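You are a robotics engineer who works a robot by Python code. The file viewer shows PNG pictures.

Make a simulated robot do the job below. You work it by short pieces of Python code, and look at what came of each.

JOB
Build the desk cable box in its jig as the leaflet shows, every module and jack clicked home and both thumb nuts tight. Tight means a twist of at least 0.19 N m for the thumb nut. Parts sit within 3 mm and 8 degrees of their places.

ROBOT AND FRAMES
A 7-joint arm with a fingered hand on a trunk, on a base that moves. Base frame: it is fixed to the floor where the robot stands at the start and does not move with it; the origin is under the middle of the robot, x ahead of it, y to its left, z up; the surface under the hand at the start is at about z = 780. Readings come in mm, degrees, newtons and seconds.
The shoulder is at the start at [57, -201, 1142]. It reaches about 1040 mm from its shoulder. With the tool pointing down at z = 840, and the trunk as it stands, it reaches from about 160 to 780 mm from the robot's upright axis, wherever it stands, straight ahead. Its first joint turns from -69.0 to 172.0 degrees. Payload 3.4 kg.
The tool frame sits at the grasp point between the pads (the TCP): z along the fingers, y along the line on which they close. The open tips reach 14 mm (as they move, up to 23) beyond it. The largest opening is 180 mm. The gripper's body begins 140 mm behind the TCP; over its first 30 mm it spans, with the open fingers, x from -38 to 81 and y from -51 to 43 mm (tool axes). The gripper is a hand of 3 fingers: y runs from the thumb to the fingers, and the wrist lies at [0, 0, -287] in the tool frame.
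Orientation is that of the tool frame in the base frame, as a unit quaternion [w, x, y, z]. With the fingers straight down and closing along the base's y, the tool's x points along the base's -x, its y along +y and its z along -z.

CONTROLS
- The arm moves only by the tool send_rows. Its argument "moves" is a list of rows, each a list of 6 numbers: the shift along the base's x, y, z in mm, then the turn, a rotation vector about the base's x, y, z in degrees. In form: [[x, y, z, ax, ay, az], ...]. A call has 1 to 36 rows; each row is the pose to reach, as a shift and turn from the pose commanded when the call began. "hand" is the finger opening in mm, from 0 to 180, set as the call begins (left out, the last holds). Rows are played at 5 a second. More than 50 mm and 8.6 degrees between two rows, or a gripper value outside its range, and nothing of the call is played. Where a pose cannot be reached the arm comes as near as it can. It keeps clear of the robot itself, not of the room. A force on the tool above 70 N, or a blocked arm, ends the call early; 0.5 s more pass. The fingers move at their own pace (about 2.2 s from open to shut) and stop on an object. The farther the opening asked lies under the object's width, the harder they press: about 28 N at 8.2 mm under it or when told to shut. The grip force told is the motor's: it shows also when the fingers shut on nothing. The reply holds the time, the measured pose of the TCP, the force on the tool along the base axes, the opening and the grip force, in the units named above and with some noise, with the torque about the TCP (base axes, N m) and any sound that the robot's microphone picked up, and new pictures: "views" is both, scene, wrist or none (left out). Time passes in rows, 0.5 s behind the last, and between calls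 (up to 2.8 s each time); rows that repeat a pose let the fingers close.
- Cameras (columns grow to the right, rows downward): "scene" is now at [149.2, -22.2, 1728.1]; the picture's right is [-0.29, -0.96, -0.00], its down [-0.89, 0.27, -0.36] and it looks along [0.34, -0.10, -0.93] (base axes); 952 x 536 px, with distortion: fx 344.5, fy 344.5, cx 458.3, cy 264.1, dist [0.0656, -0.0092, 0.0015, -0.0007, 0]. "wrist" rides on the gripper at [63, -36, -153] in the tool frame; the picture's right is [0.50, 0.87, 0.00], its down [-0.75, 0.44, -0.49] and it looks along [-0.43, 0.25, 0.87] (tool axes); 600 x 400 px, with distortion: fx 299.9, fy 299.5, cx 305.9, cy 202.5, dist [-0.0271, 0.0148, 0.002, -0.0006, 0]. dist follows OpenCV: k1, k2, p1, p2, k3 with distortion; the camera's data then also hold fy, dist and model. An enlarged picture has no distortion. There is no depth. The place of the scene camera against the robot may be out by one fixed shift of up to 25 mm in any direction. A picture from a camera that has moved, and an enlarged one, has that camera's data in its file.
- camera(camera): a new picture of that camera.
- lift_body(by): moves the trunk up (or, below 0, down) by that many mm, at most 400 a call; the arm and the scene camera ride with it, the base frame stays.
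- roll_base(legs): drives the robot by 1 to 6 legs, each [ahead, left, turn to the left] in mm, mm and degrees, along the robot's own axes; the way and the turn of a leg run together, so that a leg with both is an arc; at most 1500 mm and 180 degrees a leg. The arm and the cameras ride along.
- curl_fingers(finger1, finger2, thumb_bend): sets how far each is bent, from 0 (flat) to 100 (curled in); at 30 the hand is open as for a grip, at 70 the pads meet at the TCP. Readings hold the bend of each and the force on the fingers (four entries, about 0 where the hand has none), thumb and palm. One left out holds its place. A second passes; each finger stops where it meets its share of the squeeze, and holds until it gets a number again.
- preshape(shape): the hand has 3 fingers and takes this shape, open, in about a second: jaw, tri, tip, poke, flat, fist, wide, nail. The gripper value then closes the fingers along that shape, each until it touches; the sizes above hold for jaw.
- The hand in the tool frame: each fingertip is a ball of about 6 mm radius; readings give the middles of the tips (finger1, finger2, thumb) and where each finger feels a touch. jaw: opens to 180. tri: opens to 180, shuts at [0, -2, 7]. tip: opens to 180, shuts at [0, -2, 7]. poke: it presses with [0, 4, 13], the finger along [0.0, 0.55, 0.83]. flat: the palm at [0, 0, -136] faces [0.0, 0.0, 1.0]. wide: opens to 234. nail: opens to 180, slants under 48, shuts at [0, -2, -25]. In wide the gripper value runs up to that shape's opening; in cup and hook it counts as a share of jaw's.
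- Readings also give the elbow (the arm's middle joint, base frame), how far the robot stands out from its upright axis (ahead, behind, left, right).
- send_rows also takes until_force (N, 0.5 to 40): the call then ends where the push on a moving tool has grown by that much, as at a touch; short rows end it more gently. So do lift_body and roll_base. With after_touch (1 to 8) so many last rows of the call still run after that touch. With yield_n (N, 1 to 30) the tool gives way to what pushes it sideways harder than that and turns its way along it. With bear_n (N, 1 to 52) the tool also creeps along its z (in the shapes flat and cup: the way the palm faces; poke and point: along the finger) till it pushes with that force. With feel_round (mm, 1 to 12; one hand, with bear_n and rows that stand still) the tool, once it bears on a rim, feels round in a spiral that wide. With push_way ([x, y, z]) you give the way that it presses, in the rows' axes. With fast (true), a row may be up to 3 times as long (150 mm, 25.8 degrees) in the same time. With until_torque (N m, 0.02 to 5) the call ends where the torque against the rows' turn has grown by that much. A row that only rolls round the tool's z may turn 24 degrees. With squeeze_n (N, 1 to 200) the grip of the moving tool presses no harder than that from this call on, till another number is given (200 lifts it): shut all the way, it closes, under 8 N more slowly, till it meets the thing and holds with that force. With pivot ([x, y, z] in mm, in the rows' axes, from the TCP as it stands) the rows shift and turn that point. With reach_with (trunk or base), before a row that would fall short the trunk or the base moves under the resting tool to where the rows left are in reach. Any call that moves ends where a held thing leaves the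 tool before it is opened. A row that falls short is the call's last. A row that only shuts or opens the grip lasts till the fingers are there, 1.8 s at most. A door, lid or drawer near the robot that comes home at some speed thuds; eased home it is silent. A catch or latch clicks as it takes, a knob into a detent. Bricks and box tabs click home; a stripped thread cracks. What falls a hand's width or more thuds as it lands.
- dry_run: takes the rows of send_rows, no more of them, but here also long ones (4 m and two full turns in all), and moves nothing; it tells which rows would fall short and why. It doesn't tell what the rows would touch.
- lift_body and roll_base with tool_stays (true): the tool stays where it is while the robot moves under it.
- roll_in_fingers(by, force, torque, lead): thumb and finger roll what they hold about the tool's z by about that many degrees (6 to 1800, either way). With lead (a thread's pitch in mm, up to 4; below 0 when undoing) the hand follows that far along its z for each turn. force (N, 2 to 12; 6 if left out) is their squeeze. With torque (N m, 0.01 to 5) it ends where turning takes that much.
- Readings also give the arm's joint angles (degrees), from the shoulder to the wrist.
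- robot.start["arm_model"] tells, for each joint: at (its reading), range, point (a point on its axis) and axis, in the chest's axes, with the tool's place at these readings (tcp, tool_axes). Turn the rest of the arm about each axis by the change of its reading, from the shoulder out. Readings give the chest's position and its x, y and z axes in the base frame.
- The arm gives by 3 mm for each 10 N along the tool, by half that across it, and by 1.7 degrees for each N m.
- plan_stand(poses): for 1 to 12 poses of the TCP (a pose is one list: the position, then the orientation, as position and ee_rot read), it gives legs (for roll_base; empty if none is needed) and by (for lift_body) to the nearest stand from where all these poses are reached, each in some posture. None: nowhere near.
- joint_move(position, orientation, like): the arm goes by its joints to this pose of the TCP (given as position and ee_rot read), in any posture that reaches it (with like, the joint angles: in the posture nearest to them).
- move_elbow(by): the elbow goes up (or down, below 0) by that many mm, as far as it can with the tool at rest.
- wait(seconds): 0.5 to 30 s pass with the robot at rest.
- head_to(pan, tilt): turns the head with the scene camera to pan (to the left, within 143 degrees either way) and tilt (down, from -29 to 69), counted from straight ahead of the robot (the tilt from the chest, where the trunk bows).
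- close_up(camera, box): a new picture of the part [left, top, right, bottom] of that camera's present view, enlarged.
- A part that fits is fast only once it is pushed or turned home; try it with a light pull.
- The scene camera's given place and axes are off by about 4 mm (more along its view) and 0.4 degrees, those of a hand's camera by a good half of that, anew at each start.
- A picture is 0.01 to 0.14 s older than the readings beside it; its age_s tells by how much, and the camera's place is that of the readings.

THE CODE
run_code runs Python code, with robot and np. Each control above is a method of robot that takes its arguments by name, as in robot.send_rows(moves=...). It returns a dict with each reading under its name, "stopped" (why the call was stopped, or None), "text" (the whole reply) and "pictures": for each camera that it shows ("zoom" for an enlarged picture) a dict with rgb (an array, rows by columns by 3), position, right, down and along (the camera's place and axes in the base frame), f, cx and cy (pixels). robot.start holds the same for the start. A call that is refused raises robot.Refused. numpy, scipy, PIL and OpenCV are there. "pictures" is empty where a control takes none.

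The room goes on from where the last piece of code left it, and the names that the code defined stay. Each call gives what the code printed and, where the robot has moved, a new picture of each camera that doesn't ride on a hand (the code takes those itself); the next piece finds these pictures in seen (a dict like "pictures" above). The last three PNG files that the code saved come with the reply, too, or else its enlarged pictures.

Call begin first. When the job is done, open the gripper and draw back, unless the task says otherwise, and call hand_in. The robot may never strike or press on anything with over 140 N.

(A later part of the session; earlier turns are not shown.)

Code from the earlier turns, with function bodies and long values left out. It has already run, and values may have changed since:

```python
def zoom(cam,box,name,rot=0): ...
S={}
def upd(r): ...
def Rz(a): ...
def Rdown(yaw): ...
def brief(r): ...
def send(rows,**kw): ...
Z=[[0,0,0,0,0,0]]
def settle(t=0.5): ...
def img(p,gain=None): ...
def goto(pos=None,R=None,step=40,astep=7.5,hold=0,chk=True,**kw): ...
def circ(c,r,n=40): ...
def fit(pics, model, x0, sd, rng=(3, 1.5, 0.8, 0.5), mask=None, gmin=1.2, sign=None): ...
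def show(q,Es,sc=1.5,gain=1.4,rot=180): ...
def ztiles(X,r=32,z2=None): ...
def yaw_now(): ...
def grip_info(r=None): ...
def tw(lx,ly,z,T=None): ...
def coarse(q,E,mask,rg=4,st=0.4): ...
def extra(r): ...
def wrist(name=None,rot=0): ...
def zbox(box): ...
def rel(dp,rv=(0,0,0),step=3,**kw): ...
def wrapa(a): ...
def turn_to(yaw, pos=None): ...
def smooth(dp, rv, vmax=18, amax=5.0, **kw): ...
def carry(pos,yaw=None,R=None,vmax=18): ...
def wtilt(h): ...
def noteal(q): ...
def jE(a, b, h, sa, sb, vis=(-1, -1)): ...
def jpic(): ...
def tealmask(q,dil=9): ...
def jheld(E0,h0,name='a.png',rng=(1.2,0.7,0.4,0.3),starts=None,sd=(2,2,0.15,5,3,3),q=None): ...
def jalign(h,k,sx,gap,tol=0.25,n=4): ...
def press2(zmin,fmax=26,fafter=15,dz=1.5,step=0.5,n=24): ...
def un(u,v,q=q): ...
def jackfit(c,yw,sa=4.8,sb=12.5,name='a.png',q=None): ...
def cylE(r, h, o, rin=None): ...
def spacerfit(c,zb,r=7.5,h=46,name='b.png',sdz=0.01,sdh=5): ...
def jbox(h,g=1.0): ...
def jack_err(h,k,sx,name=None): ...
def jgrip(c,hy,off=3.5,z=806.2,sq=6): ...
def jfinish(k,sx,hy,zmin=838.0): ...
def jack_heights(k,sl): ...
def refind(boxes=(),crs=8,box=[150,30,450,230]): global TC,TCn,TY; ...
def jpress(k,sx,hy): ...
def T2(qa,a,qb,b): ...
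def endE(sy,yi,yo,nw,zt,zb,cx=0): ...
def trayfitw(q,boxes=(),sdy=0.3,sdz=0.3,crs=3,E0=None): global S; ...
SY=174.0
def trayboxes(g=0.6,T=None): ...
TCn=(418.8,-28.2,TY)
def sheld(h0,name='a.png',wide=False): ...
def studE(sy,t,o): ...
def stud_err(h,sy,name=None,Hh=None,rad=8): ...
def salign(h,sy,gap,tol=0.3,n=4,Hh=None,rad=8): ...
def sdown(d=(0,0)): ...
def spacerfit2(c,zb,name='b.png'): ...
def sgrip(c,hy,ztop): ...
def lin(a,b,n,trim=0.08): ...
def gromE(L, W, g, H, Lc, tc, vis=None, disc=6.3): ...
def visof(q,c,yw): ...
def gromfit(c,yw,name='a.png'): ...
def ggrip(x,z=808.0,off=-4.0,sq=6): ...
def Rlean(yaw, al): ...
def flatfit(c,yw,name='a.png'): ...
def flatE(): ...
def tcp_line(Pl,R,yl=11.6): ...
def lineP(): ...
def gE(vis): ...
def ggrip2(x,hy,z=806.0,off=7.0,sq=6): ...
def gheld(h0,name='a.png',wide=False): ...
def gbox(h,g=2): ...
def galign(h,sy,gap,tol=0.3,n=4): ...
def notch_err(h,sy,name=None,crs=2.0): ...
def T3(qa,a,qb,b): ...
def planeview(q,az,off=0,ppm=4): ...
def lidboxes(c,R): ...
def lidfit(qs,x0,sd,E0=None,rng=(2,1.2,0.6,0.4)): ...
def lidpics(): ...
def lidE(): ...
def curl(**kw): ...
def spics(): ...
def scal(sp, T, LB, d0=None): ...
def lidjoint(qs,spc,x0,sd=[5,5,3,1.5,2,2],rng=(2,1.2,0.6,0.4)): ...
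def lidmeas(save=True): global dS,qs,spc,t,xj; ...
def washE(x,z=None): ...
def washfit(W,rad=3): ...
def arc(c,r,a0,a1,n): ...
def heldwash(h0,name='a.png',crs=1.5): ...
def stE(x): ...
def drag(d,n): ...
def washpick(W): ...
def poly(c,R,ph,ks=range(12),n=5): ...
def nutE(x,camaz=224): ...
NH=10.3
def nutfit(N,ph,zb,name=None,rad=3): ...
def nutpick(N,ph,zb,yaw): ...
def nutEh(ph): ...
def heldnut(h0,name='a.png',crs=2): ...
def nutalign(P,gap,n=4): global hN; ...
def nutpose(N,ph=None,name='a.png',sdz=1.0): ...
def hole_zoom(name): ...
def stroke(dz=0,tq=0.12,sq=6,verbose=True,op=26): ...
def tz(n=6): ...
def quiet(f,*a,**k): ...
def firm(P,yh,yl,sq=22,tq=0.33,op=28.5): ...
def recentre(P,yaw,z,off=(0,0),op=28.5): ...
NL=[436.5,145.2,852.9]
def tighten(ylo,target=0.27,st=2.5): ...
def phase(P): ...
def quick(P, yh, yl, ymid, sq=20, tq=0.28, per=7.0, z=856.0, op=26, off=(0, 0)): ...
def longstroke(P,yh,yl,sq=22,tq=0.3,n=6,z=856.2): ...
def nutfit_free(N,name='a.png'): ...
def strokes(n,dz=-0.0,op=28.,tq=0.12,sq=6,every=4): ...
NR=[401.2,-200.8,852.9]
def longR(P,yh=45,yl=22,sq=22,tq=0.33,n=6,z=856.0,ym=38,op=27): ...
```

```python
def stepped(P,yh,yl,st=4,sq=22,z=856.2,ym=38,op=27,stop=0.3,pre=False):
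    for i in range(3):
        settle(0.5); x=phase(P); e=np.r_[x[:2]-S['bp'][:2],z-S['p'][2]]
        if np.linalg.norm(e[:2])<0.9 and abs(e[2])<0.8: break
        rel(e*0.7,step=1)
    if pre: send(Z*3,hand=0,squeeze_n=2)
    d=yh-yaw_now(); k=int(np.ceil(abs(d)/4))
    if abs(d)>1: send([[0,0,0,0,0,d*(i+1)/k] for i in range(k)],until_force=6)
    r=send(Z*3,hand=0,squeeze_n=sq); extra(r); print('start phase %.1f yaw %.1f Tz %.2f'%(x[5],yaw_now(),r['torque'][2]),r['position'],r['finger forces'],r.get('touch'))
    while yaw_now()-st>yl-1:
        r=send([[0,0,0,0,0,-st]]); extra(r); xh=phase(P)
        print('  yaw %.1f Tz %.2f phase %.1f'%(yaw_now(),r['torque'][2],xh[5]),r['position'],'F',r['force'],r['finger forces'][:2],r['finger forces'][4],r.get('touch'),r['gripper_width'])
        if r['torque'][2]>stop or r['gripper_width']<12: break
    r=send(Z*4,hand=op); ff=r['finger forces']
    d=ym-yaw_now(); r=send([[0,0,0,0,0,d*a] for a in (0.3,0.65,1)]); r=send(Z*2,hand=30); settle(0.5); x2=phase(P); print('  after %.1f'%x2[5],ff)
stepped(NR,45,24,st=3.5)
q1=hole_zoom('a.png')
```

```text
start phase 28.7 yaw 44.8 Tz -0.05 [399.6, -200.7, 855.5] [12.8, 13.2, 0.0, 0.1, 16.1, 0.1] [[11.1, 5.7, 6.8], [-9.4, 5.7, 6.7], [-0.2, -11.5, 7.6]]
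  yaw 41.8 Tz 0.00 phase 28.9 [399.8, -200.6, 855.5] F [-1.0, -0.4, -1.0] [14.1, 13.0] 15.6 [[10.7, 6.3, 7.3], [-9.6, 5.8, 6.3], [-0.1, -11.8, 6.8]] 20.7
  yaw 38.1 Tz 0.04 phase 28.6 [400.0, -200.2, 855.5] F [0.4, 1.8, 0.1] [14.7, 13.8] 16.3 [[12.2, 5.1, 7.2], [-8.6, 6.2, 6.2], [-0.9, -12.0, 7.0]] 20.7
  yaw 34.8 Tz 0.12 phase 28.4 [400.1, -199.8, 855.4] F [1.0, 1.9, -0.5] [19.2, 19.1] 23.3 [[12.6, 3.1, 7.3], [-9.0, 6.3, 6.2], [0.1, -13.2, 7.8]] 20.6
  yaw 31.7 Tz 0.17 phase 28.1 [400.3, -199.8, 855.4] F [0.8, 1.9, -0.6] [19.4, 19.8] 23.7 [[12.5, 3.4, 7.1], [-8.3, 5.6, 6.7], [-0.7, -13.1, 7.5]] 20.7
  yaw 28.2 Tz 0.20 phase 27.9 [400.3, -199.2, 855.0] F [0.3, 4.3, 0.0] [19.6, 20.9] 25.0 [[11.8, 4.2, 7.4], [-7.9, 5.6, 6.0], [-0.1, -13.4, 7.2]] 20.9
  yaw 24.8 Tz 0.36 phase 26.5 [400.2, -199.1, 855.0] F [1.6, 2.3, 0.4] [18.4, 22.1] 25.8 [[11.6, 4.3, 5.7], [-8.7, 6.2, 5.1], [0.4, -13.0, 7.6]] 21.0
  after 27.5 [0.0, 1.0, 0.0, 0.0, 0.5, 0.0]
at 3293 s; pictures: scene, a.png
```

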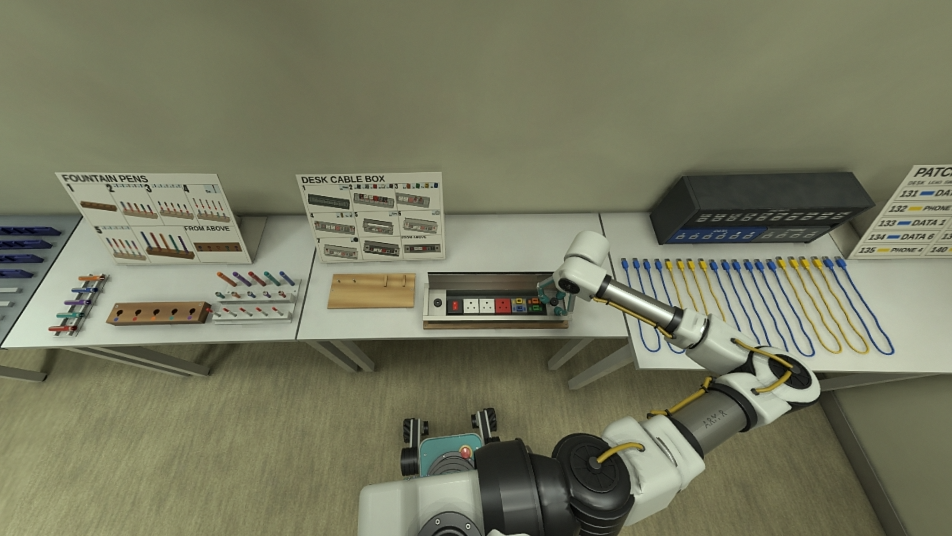

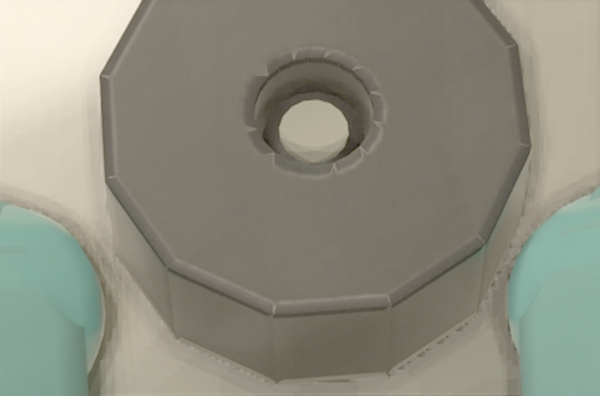

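```python
r=goto([400.8,-199.6,855.6],Rdown(36),step=1); r=send(Z*4,hand=0,squeeze_n=1.5); settle(0.5)
for yw in (30,26,23.5,21.5):
    r=send([[0,0,0,0,0,yw-yaw_now()]]); m,s=tz(3); r=S['r']
    print('yaw %.1f Tz %.3f'%(yaw_now(),m),r['position'],'F',r['mean force'],r['finger forces'],r.get('touch'),r['gripper_width'])
w2=wrist('w.png',180); q=zoom('scene',[520,250,620,330],'b.png')
r=send(Z*4,hand=27,squeeze_n=20); r=send([[0,0,0,0,0,a] for a in (5,10,16)]); r=send(Z*2,hand=30); settle(0.5); print(phase(NR))
```

```text
yaw 30.0 Tz 0.033 [403.9, -198.0, 856.2] F [1.5, -0.22, 0.24] [1.1, 1.3, 0.0, 0.0, 2.4, 0.0] [[13.6, 5.8, 6.5], [-7.1, 5.5, 7.4], [-0.1, -12.1, 7.6]] 20.7
yaw 26.1 Tz 0.030 [404.1, -198.1, 856.5] F [2.6, -0.66, -0.11] [1.1, 1.5, 0.2, 0.1, 2.5, 0.0] [[13.6, 6.0, 7.0], [-7.4, 5.9, 7.0], [1.8, -12.3, 6.2]] 20.0
yaw 23.5 Tz 0.030 [404.1, -198.2, 856.3] F [2.89, -0.91, 0.17] [1.3, 1.5, 0.1, 0.0, 2.8, 0.0] [[13.1, 5.0, 7.0], [-7.5, 6.4, 6.8], [1.5, -11.7, 6.6]] 19.4
yaw 21.7 Tz 0.030 [404.0, -198.3, 856.7] F [2.79, -1.16, 0.36] [1.0, 1.3, 0.0, 0.1, 2.8, 0.0] [[13.5, 6.0, 6.9], [-7.0, 5.7, 7.1], [1.7, -11.2, 6.9]] 19.4
[ 399.9  -200.99  854.67    1.11   -0.27   27.08]
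at 3309 s; pictures: scene, w.png, b.png
```

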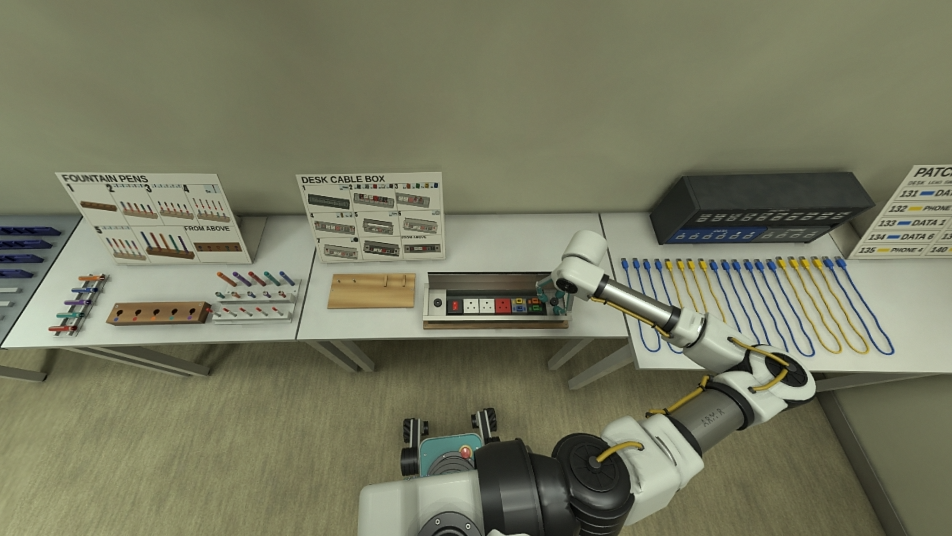

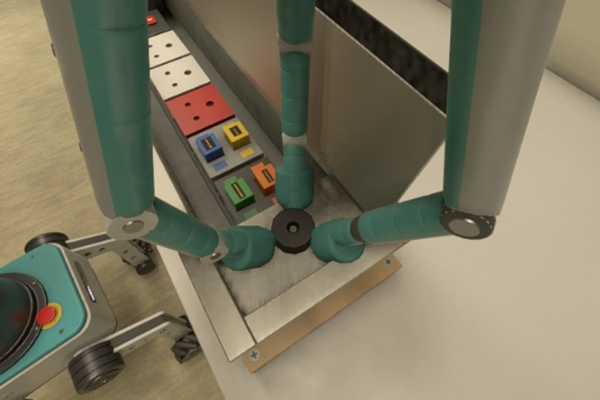

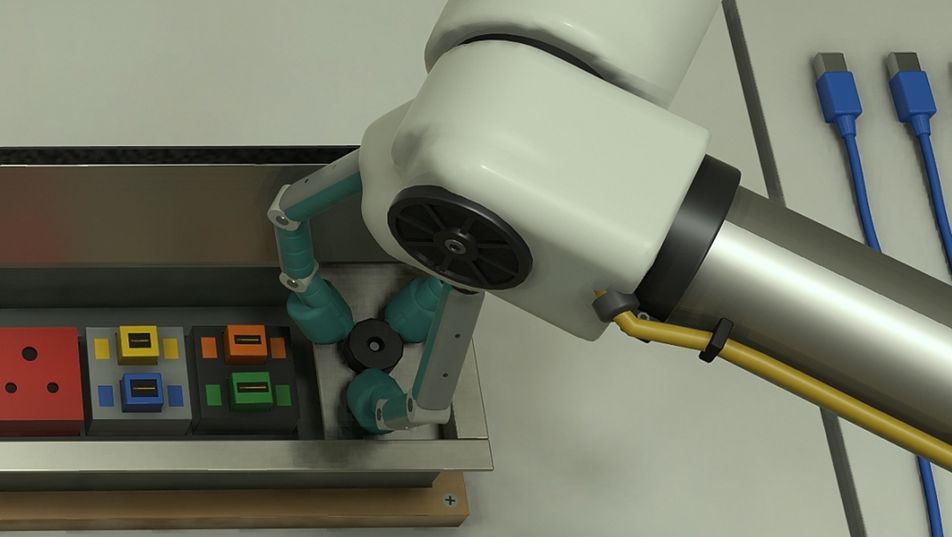

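```python
r=rel([0,0,14],step=3); r=smooth([-10,0,45],[0,0,0],vmax=12); print(brief(r)); S['yaw']=yaw_now()
r=send(Z*2,hand=44)
carry(tw(-14,SY,915,TCn),12,vmax=20)
r=goto([436.3,145,878],Rdown(12),step=6,until_force=3); settle(0.8); print(brief(S['r']))
q=tealmask(ztiles(np.array(NL),20)); best=None
for p0 in (0,7.5,15,22.5):
    ks=[k for k in range(12) if abs(wrapa(p0+30*k+15-222))<50]
    m=lambda x: np.concatenate([poly(x[:3],12.45,x[3]),poly((x[0],x[1],x[2]-NH),12.45,x[3],ks),circ(x[:3],3.87,24)])
    x0=np.array([*NL,p0],float); x0[:2]+=coarse(q,m(x0),lambda q,X:np.ones(len(X),bool),3,0.4)
    x,inf=fit(q,m,x0,[2,2,0.3,10],(1.0,0.6,0.4),gmin=0.8)
    if best is None or inf['inl']>best[1]['inl']: best=(x,inf,m(x))
print(best[:2]); show(q,[best[2]],1.3,2.2).save('a.png')
```

```text
t=3312.4 pos=[ 393.4 -197.9  916.6] F=[0.1, 0.4, 0.2] T=[0.01, 0.05, 0.0] w=27.8 g=0.1 stop=None
t=3322.0 pos=[437.5 145.5 878.5] F=[0.3, 0.7, 0.4] T=[0.02, -0.01, -0.02] w=41.7 g=0.0 stop=None
(array([435.05, 145.05, 851.57,  12.83]), {'n': 89, 'inl': 86, 'med': 0.037})
at 3322 s; pictures: scene, a.png
```

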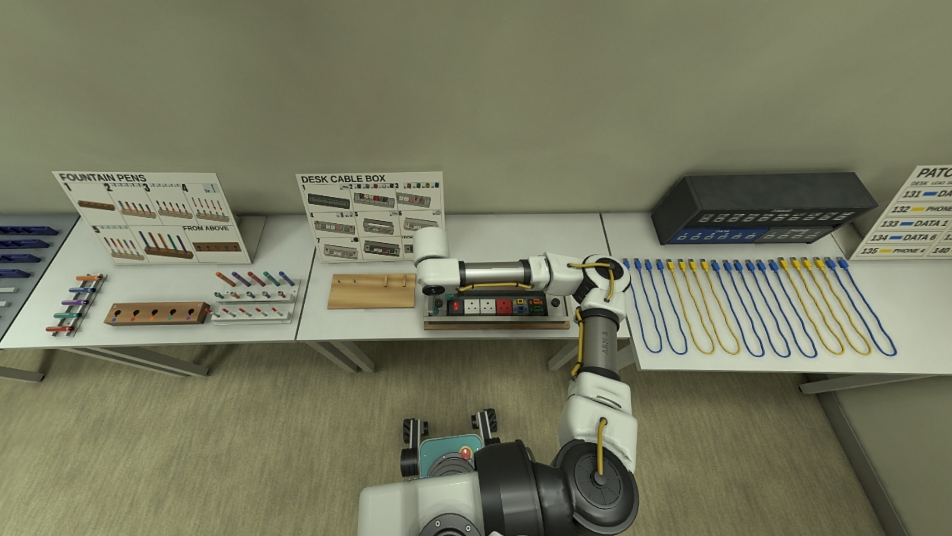

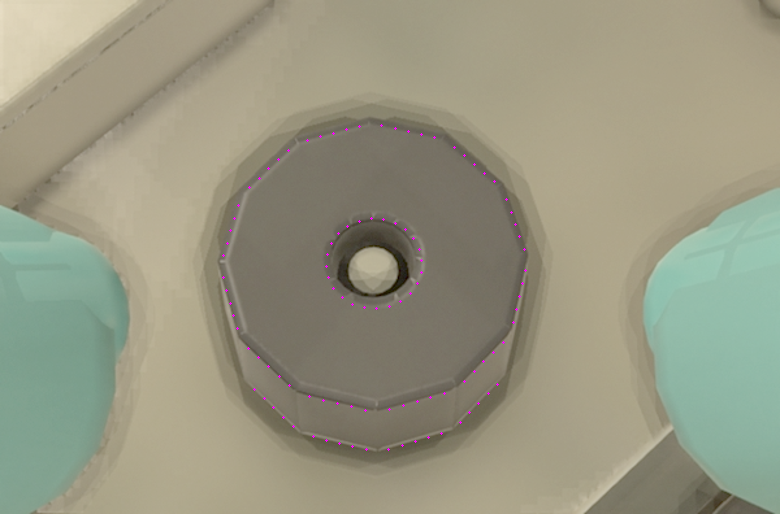

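```python
r=send(Z*3,hand=29,squeeze_n=20)
r=goto([435.8,145.0,862],Rdown(9),step=3,until_force=3); settle(0.5); x=phase(NL); e=x[:2]-S['bp'][:2]; rel([e[0],e[1],0],step=1)
r=send(Z*2,hand=26); r=rel([0,0,856.8-S['p'][2]],step=1,until_force=3); settle(0.5); print(brief(S['r']),S['r']['finger forces'])
stepped(NL,28,8,st=3.3,z=856.2,ym=10,stop=0.26,pre=True)
q1=hole_zoom('a.png')
```

```text
t=3327.9 pos=[435.7 146.5 857.4] F=[0.1, -0.1, 0.1] T=[0.01, 0.04, 0.0] w=25.2 g=0.0 stop=None [0.1, 0.0, 0.0, 0.0, 0.0, 0.0]
start phase 13.0 yaw 27.8 Tz -0.01 [437.6, 146.0, 855.0] [18.6, 20.8, 0.1, 0.0, 21.4, 0.0] [[8.1, 8.4, 6.4], [-8.1, 6.0, 6.6], [-0.1, -12.8, 5.6]]
  yaw 24.7 Tz 0.05 phase 1.4 [437.6, 145.8, 854.8] F [0.3, 2.0, 0.7] [19.5, 19.7] 21.1 [[6.7, 9.0, 5.9], [-7.8, 6.3, 5.9], [-0.1, -11.8, 5.3]] 17.7
  yaw 21.7 Tz 0.11 phase 15.9 [437.6, 146.0, 854.9] F [2.3, 1.8, -0.1] [19.8, 20.8] 22.1 [[7.4, 7.8, 6.6], [-7.2, 6.4, 7.5], [0.0, -11.8, 6.0]] 17.5
  yaw 18.4 Tz 0.25 phase 15.9 [437.5, 146.0, 854.9] F [3.5, 2.9, -0.4] [19.6, 21.0] 23.1 [[7.3, 8.1, 6.6], [-6.6, 6.9, 8.0], [0.0, -12.7, 5.9]] 17.6
  yaw 15.5 Tz 0.25 phase 15.0 [437.3, 145.8, 854.9] F [3.2, 4.5, 0.3] [20.3, 24.2] 23.3 [[7.6, 8.6, 6.3], [-7.1, 7.0, 8.9], [-0.2, -12.2, 5.8]] 17.6
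  yaw 12.2 Tz 0.29 phase 5.2 [437.1, 145.6, 854.9] F [3.5, 4.8, -1.1] [20.1, 26.7] 24.0 [[8.3, 7.6, 6.1], [-7.1, 8.4, 9.3], [0.3, -12.3, 5.7]] 17.6
  after 14.9 [0.0, 2.1, 0.0, 0.0, 0.0, 0.0]
at 3345 s; pictures: scene, a.png
```

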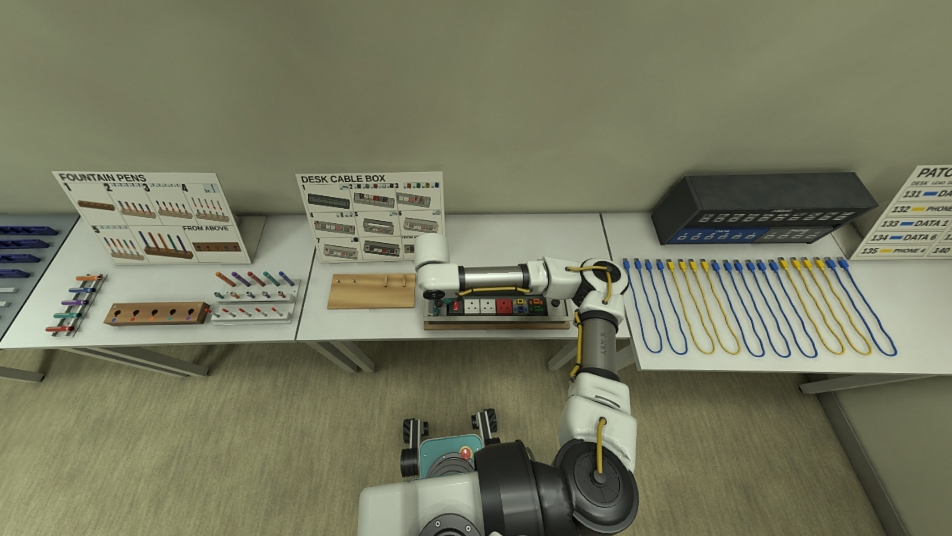

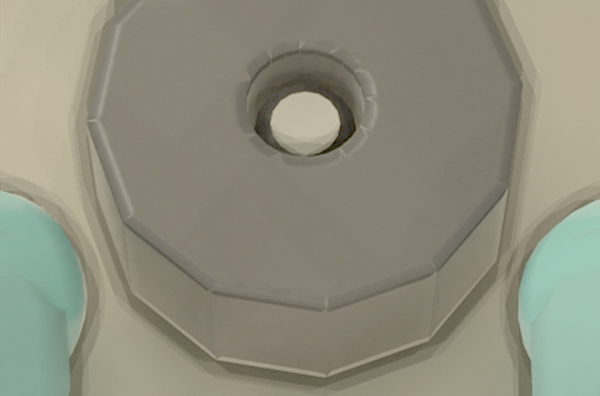

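```python
r=rel([0,0,14],step=3); r=smooth([-12,0,45],[0,0,0],vmax=12); r=smooth([-20,0,110],[0,0,0],vmax=25); S['yaw']=yaw_now()
r=upd(robot.preshape(shape='jaw'))
turn_to(-35.8,[400,-28,1060]); settle(0.8); print(brief(S['r']))
w2=wrist('w.png',180)
qs=[zbox([i*130+10,j*100+40,i*130+10+200,j*100+40+133]) for i in range(4) for j in range(3) if i*130+210<=600]
x,inf,Ev=lidfit(qs,[418.8,-28.2,837.6,0,0,-5.77],[2,2,1,0.3,0.3,0.5],rng=(2,1.2,0.6,0.4)); print('lid',x,inf)
t,inf,Et=trayfitw(qs,boxes=lidboxes(x[:3],Rz(x[5])),crs=0); print('tray',t,inf)
show(w2,[Ev,Et],2,1.3).save('a.png')
```

```text
t=3353.8 pos=[ 399.6  -28.  1058.1] F=[-0.3, -0.5, -0.7] T=[0.0, 0.0, -0.02] w=180.1 g=0.2 stop=None
lid [416.04 -28.31 837.97   0.33   2.73  -6.01] {'n': 526, 'inl': 347, 'med': 0.14}
tray [418.08 -27.79  -5.95  -2.28] {'n': 1521, 'inl': 1128, 'med': 0.128}
at 3354 s; pictures: scene, w.png, a.png
```

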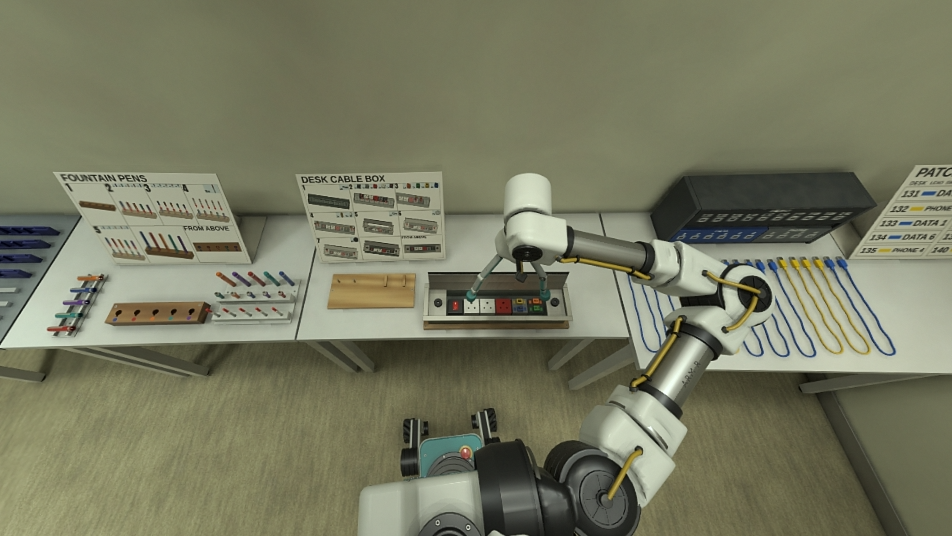

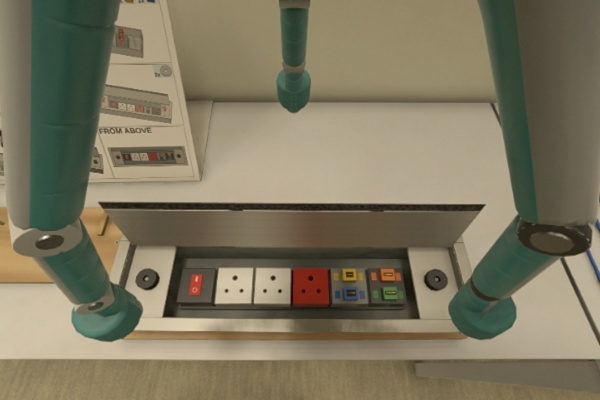

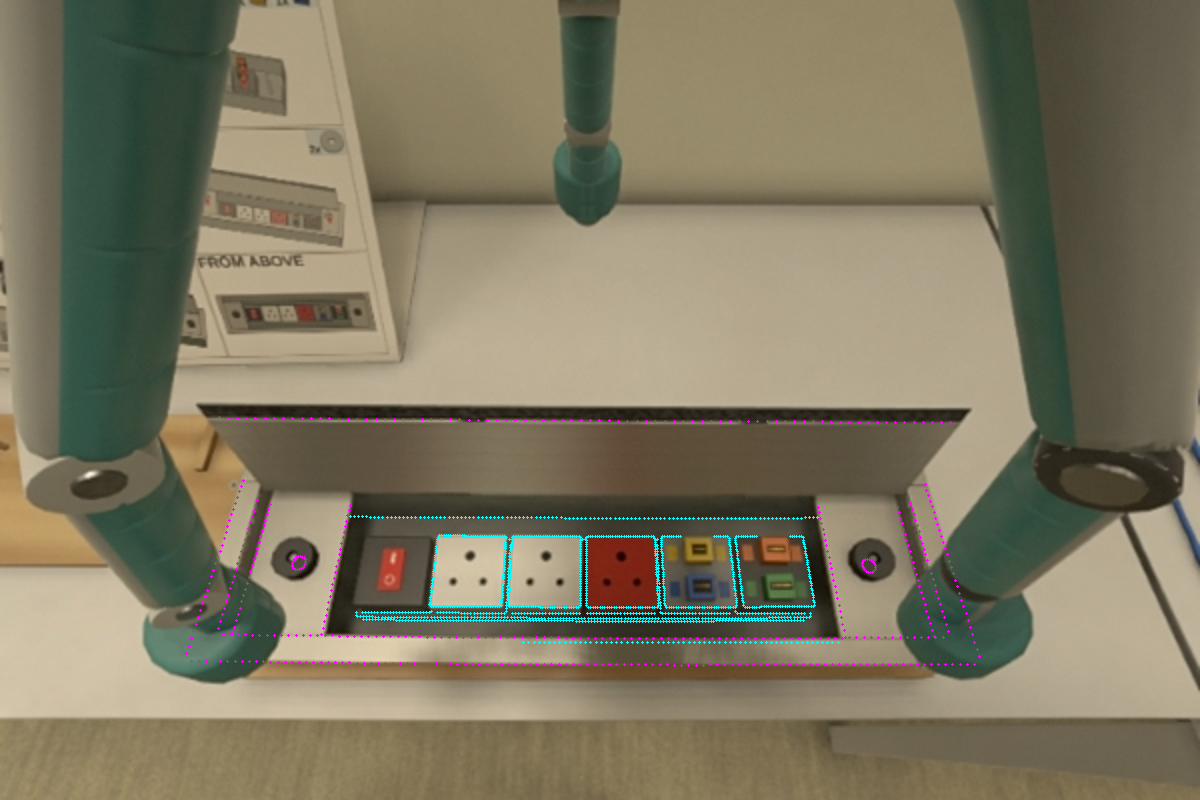

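```python
ql=zbox([410,200,500,260]); img(ql,1.5).rotate(180).save('w.png')
turn_to(54.2,[390,-300,1000]); r=send(Z*3,hand=150); r=goto([385,-345,900],Rdown(54.2),step=20); settle(0.8)
q=ztiles(tw(0,-205,825,TCn),62); img(q,1.5).rotate(180).save('a.png')
r=goto([390,-300,1020],Rdown(54.2),step=25)
turn_to(-125.8,[440,250,1020]); r=goto([450,295,900],Rdown(-125.8),step=20); settle(0.8)
q=ztiles(tw(0,205,825,TCn),62); img(q,1.5).rotate(180).save('b.png'); print(brief(S['r']))
```

```text
t=3372.9 pos=[449.4 294.9 900.3] F=[-0.6, 0.5, 0.2] T=[0.0, -0.02, 0.0] w=149.5 g=0.1 stop=None
at 3373 s; pictures: scene, w.png, a.png, b.png
```

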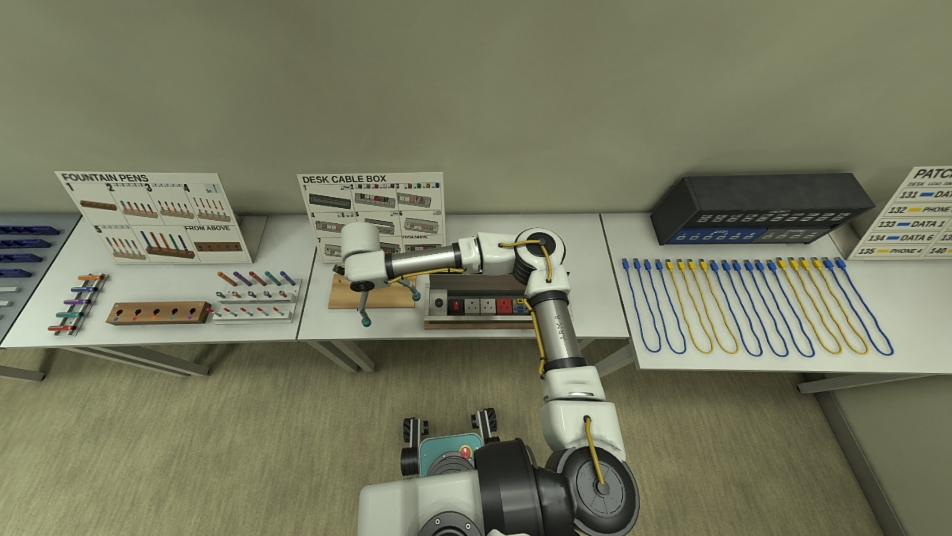

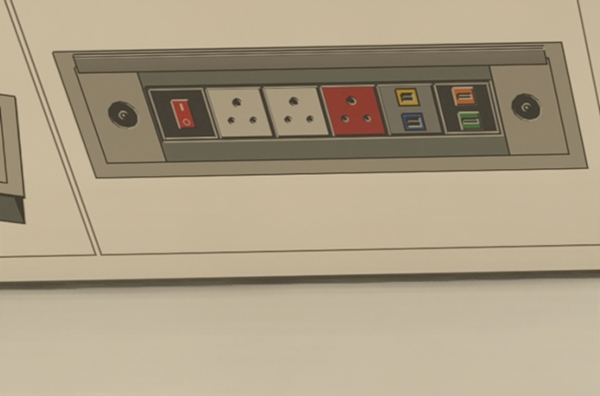

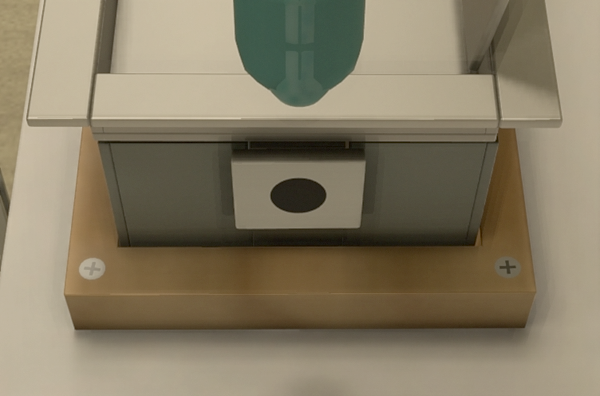

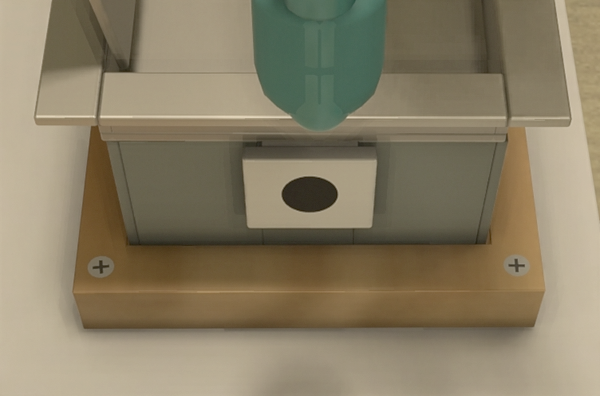

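```python
r=goto([440,300,1040],Rdown(-125.8),step=25)
r=send(Z*2,hand=180,squeeze_n=200)
r=upd(robot.roll_base(legs=[[-150,0,0]])); extra(r); settle(1.0); print(brief(S['r']))
q=zoom('scene',[420,205,590,310],'a.png')
```

```text
t=3378.4 pos=[ 290.4  302.7 1039.8] F=[0.5, 0.3, 1.5] T=[0.01, 0.01, 0.0] w=178.9 g=0.0 stop=None
at 3378 s; pictures: scene, a.png
```

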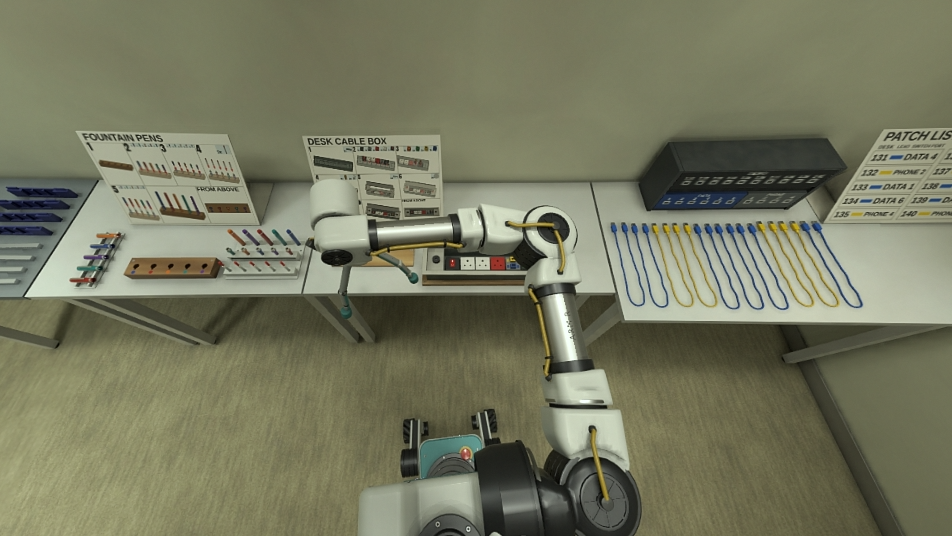

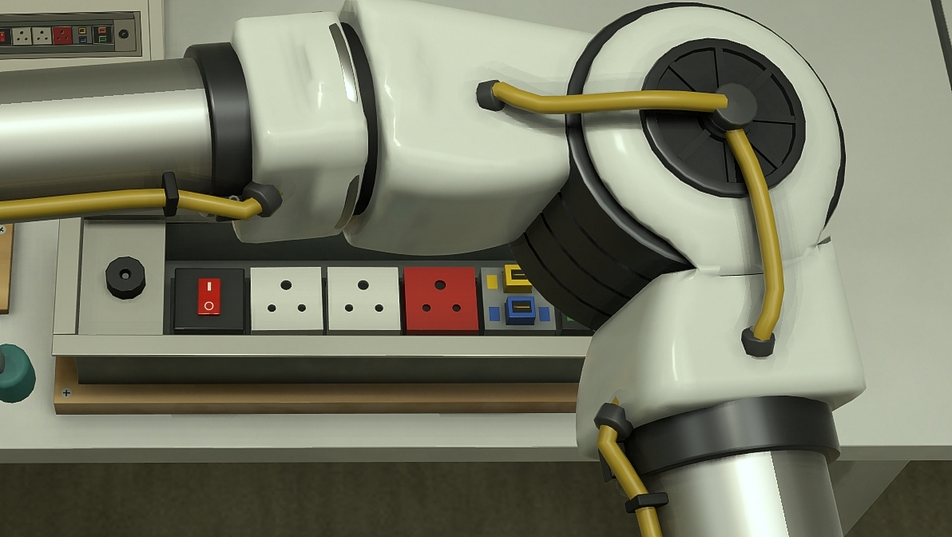

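Request:
hand_in()

```text
Handed in.
```

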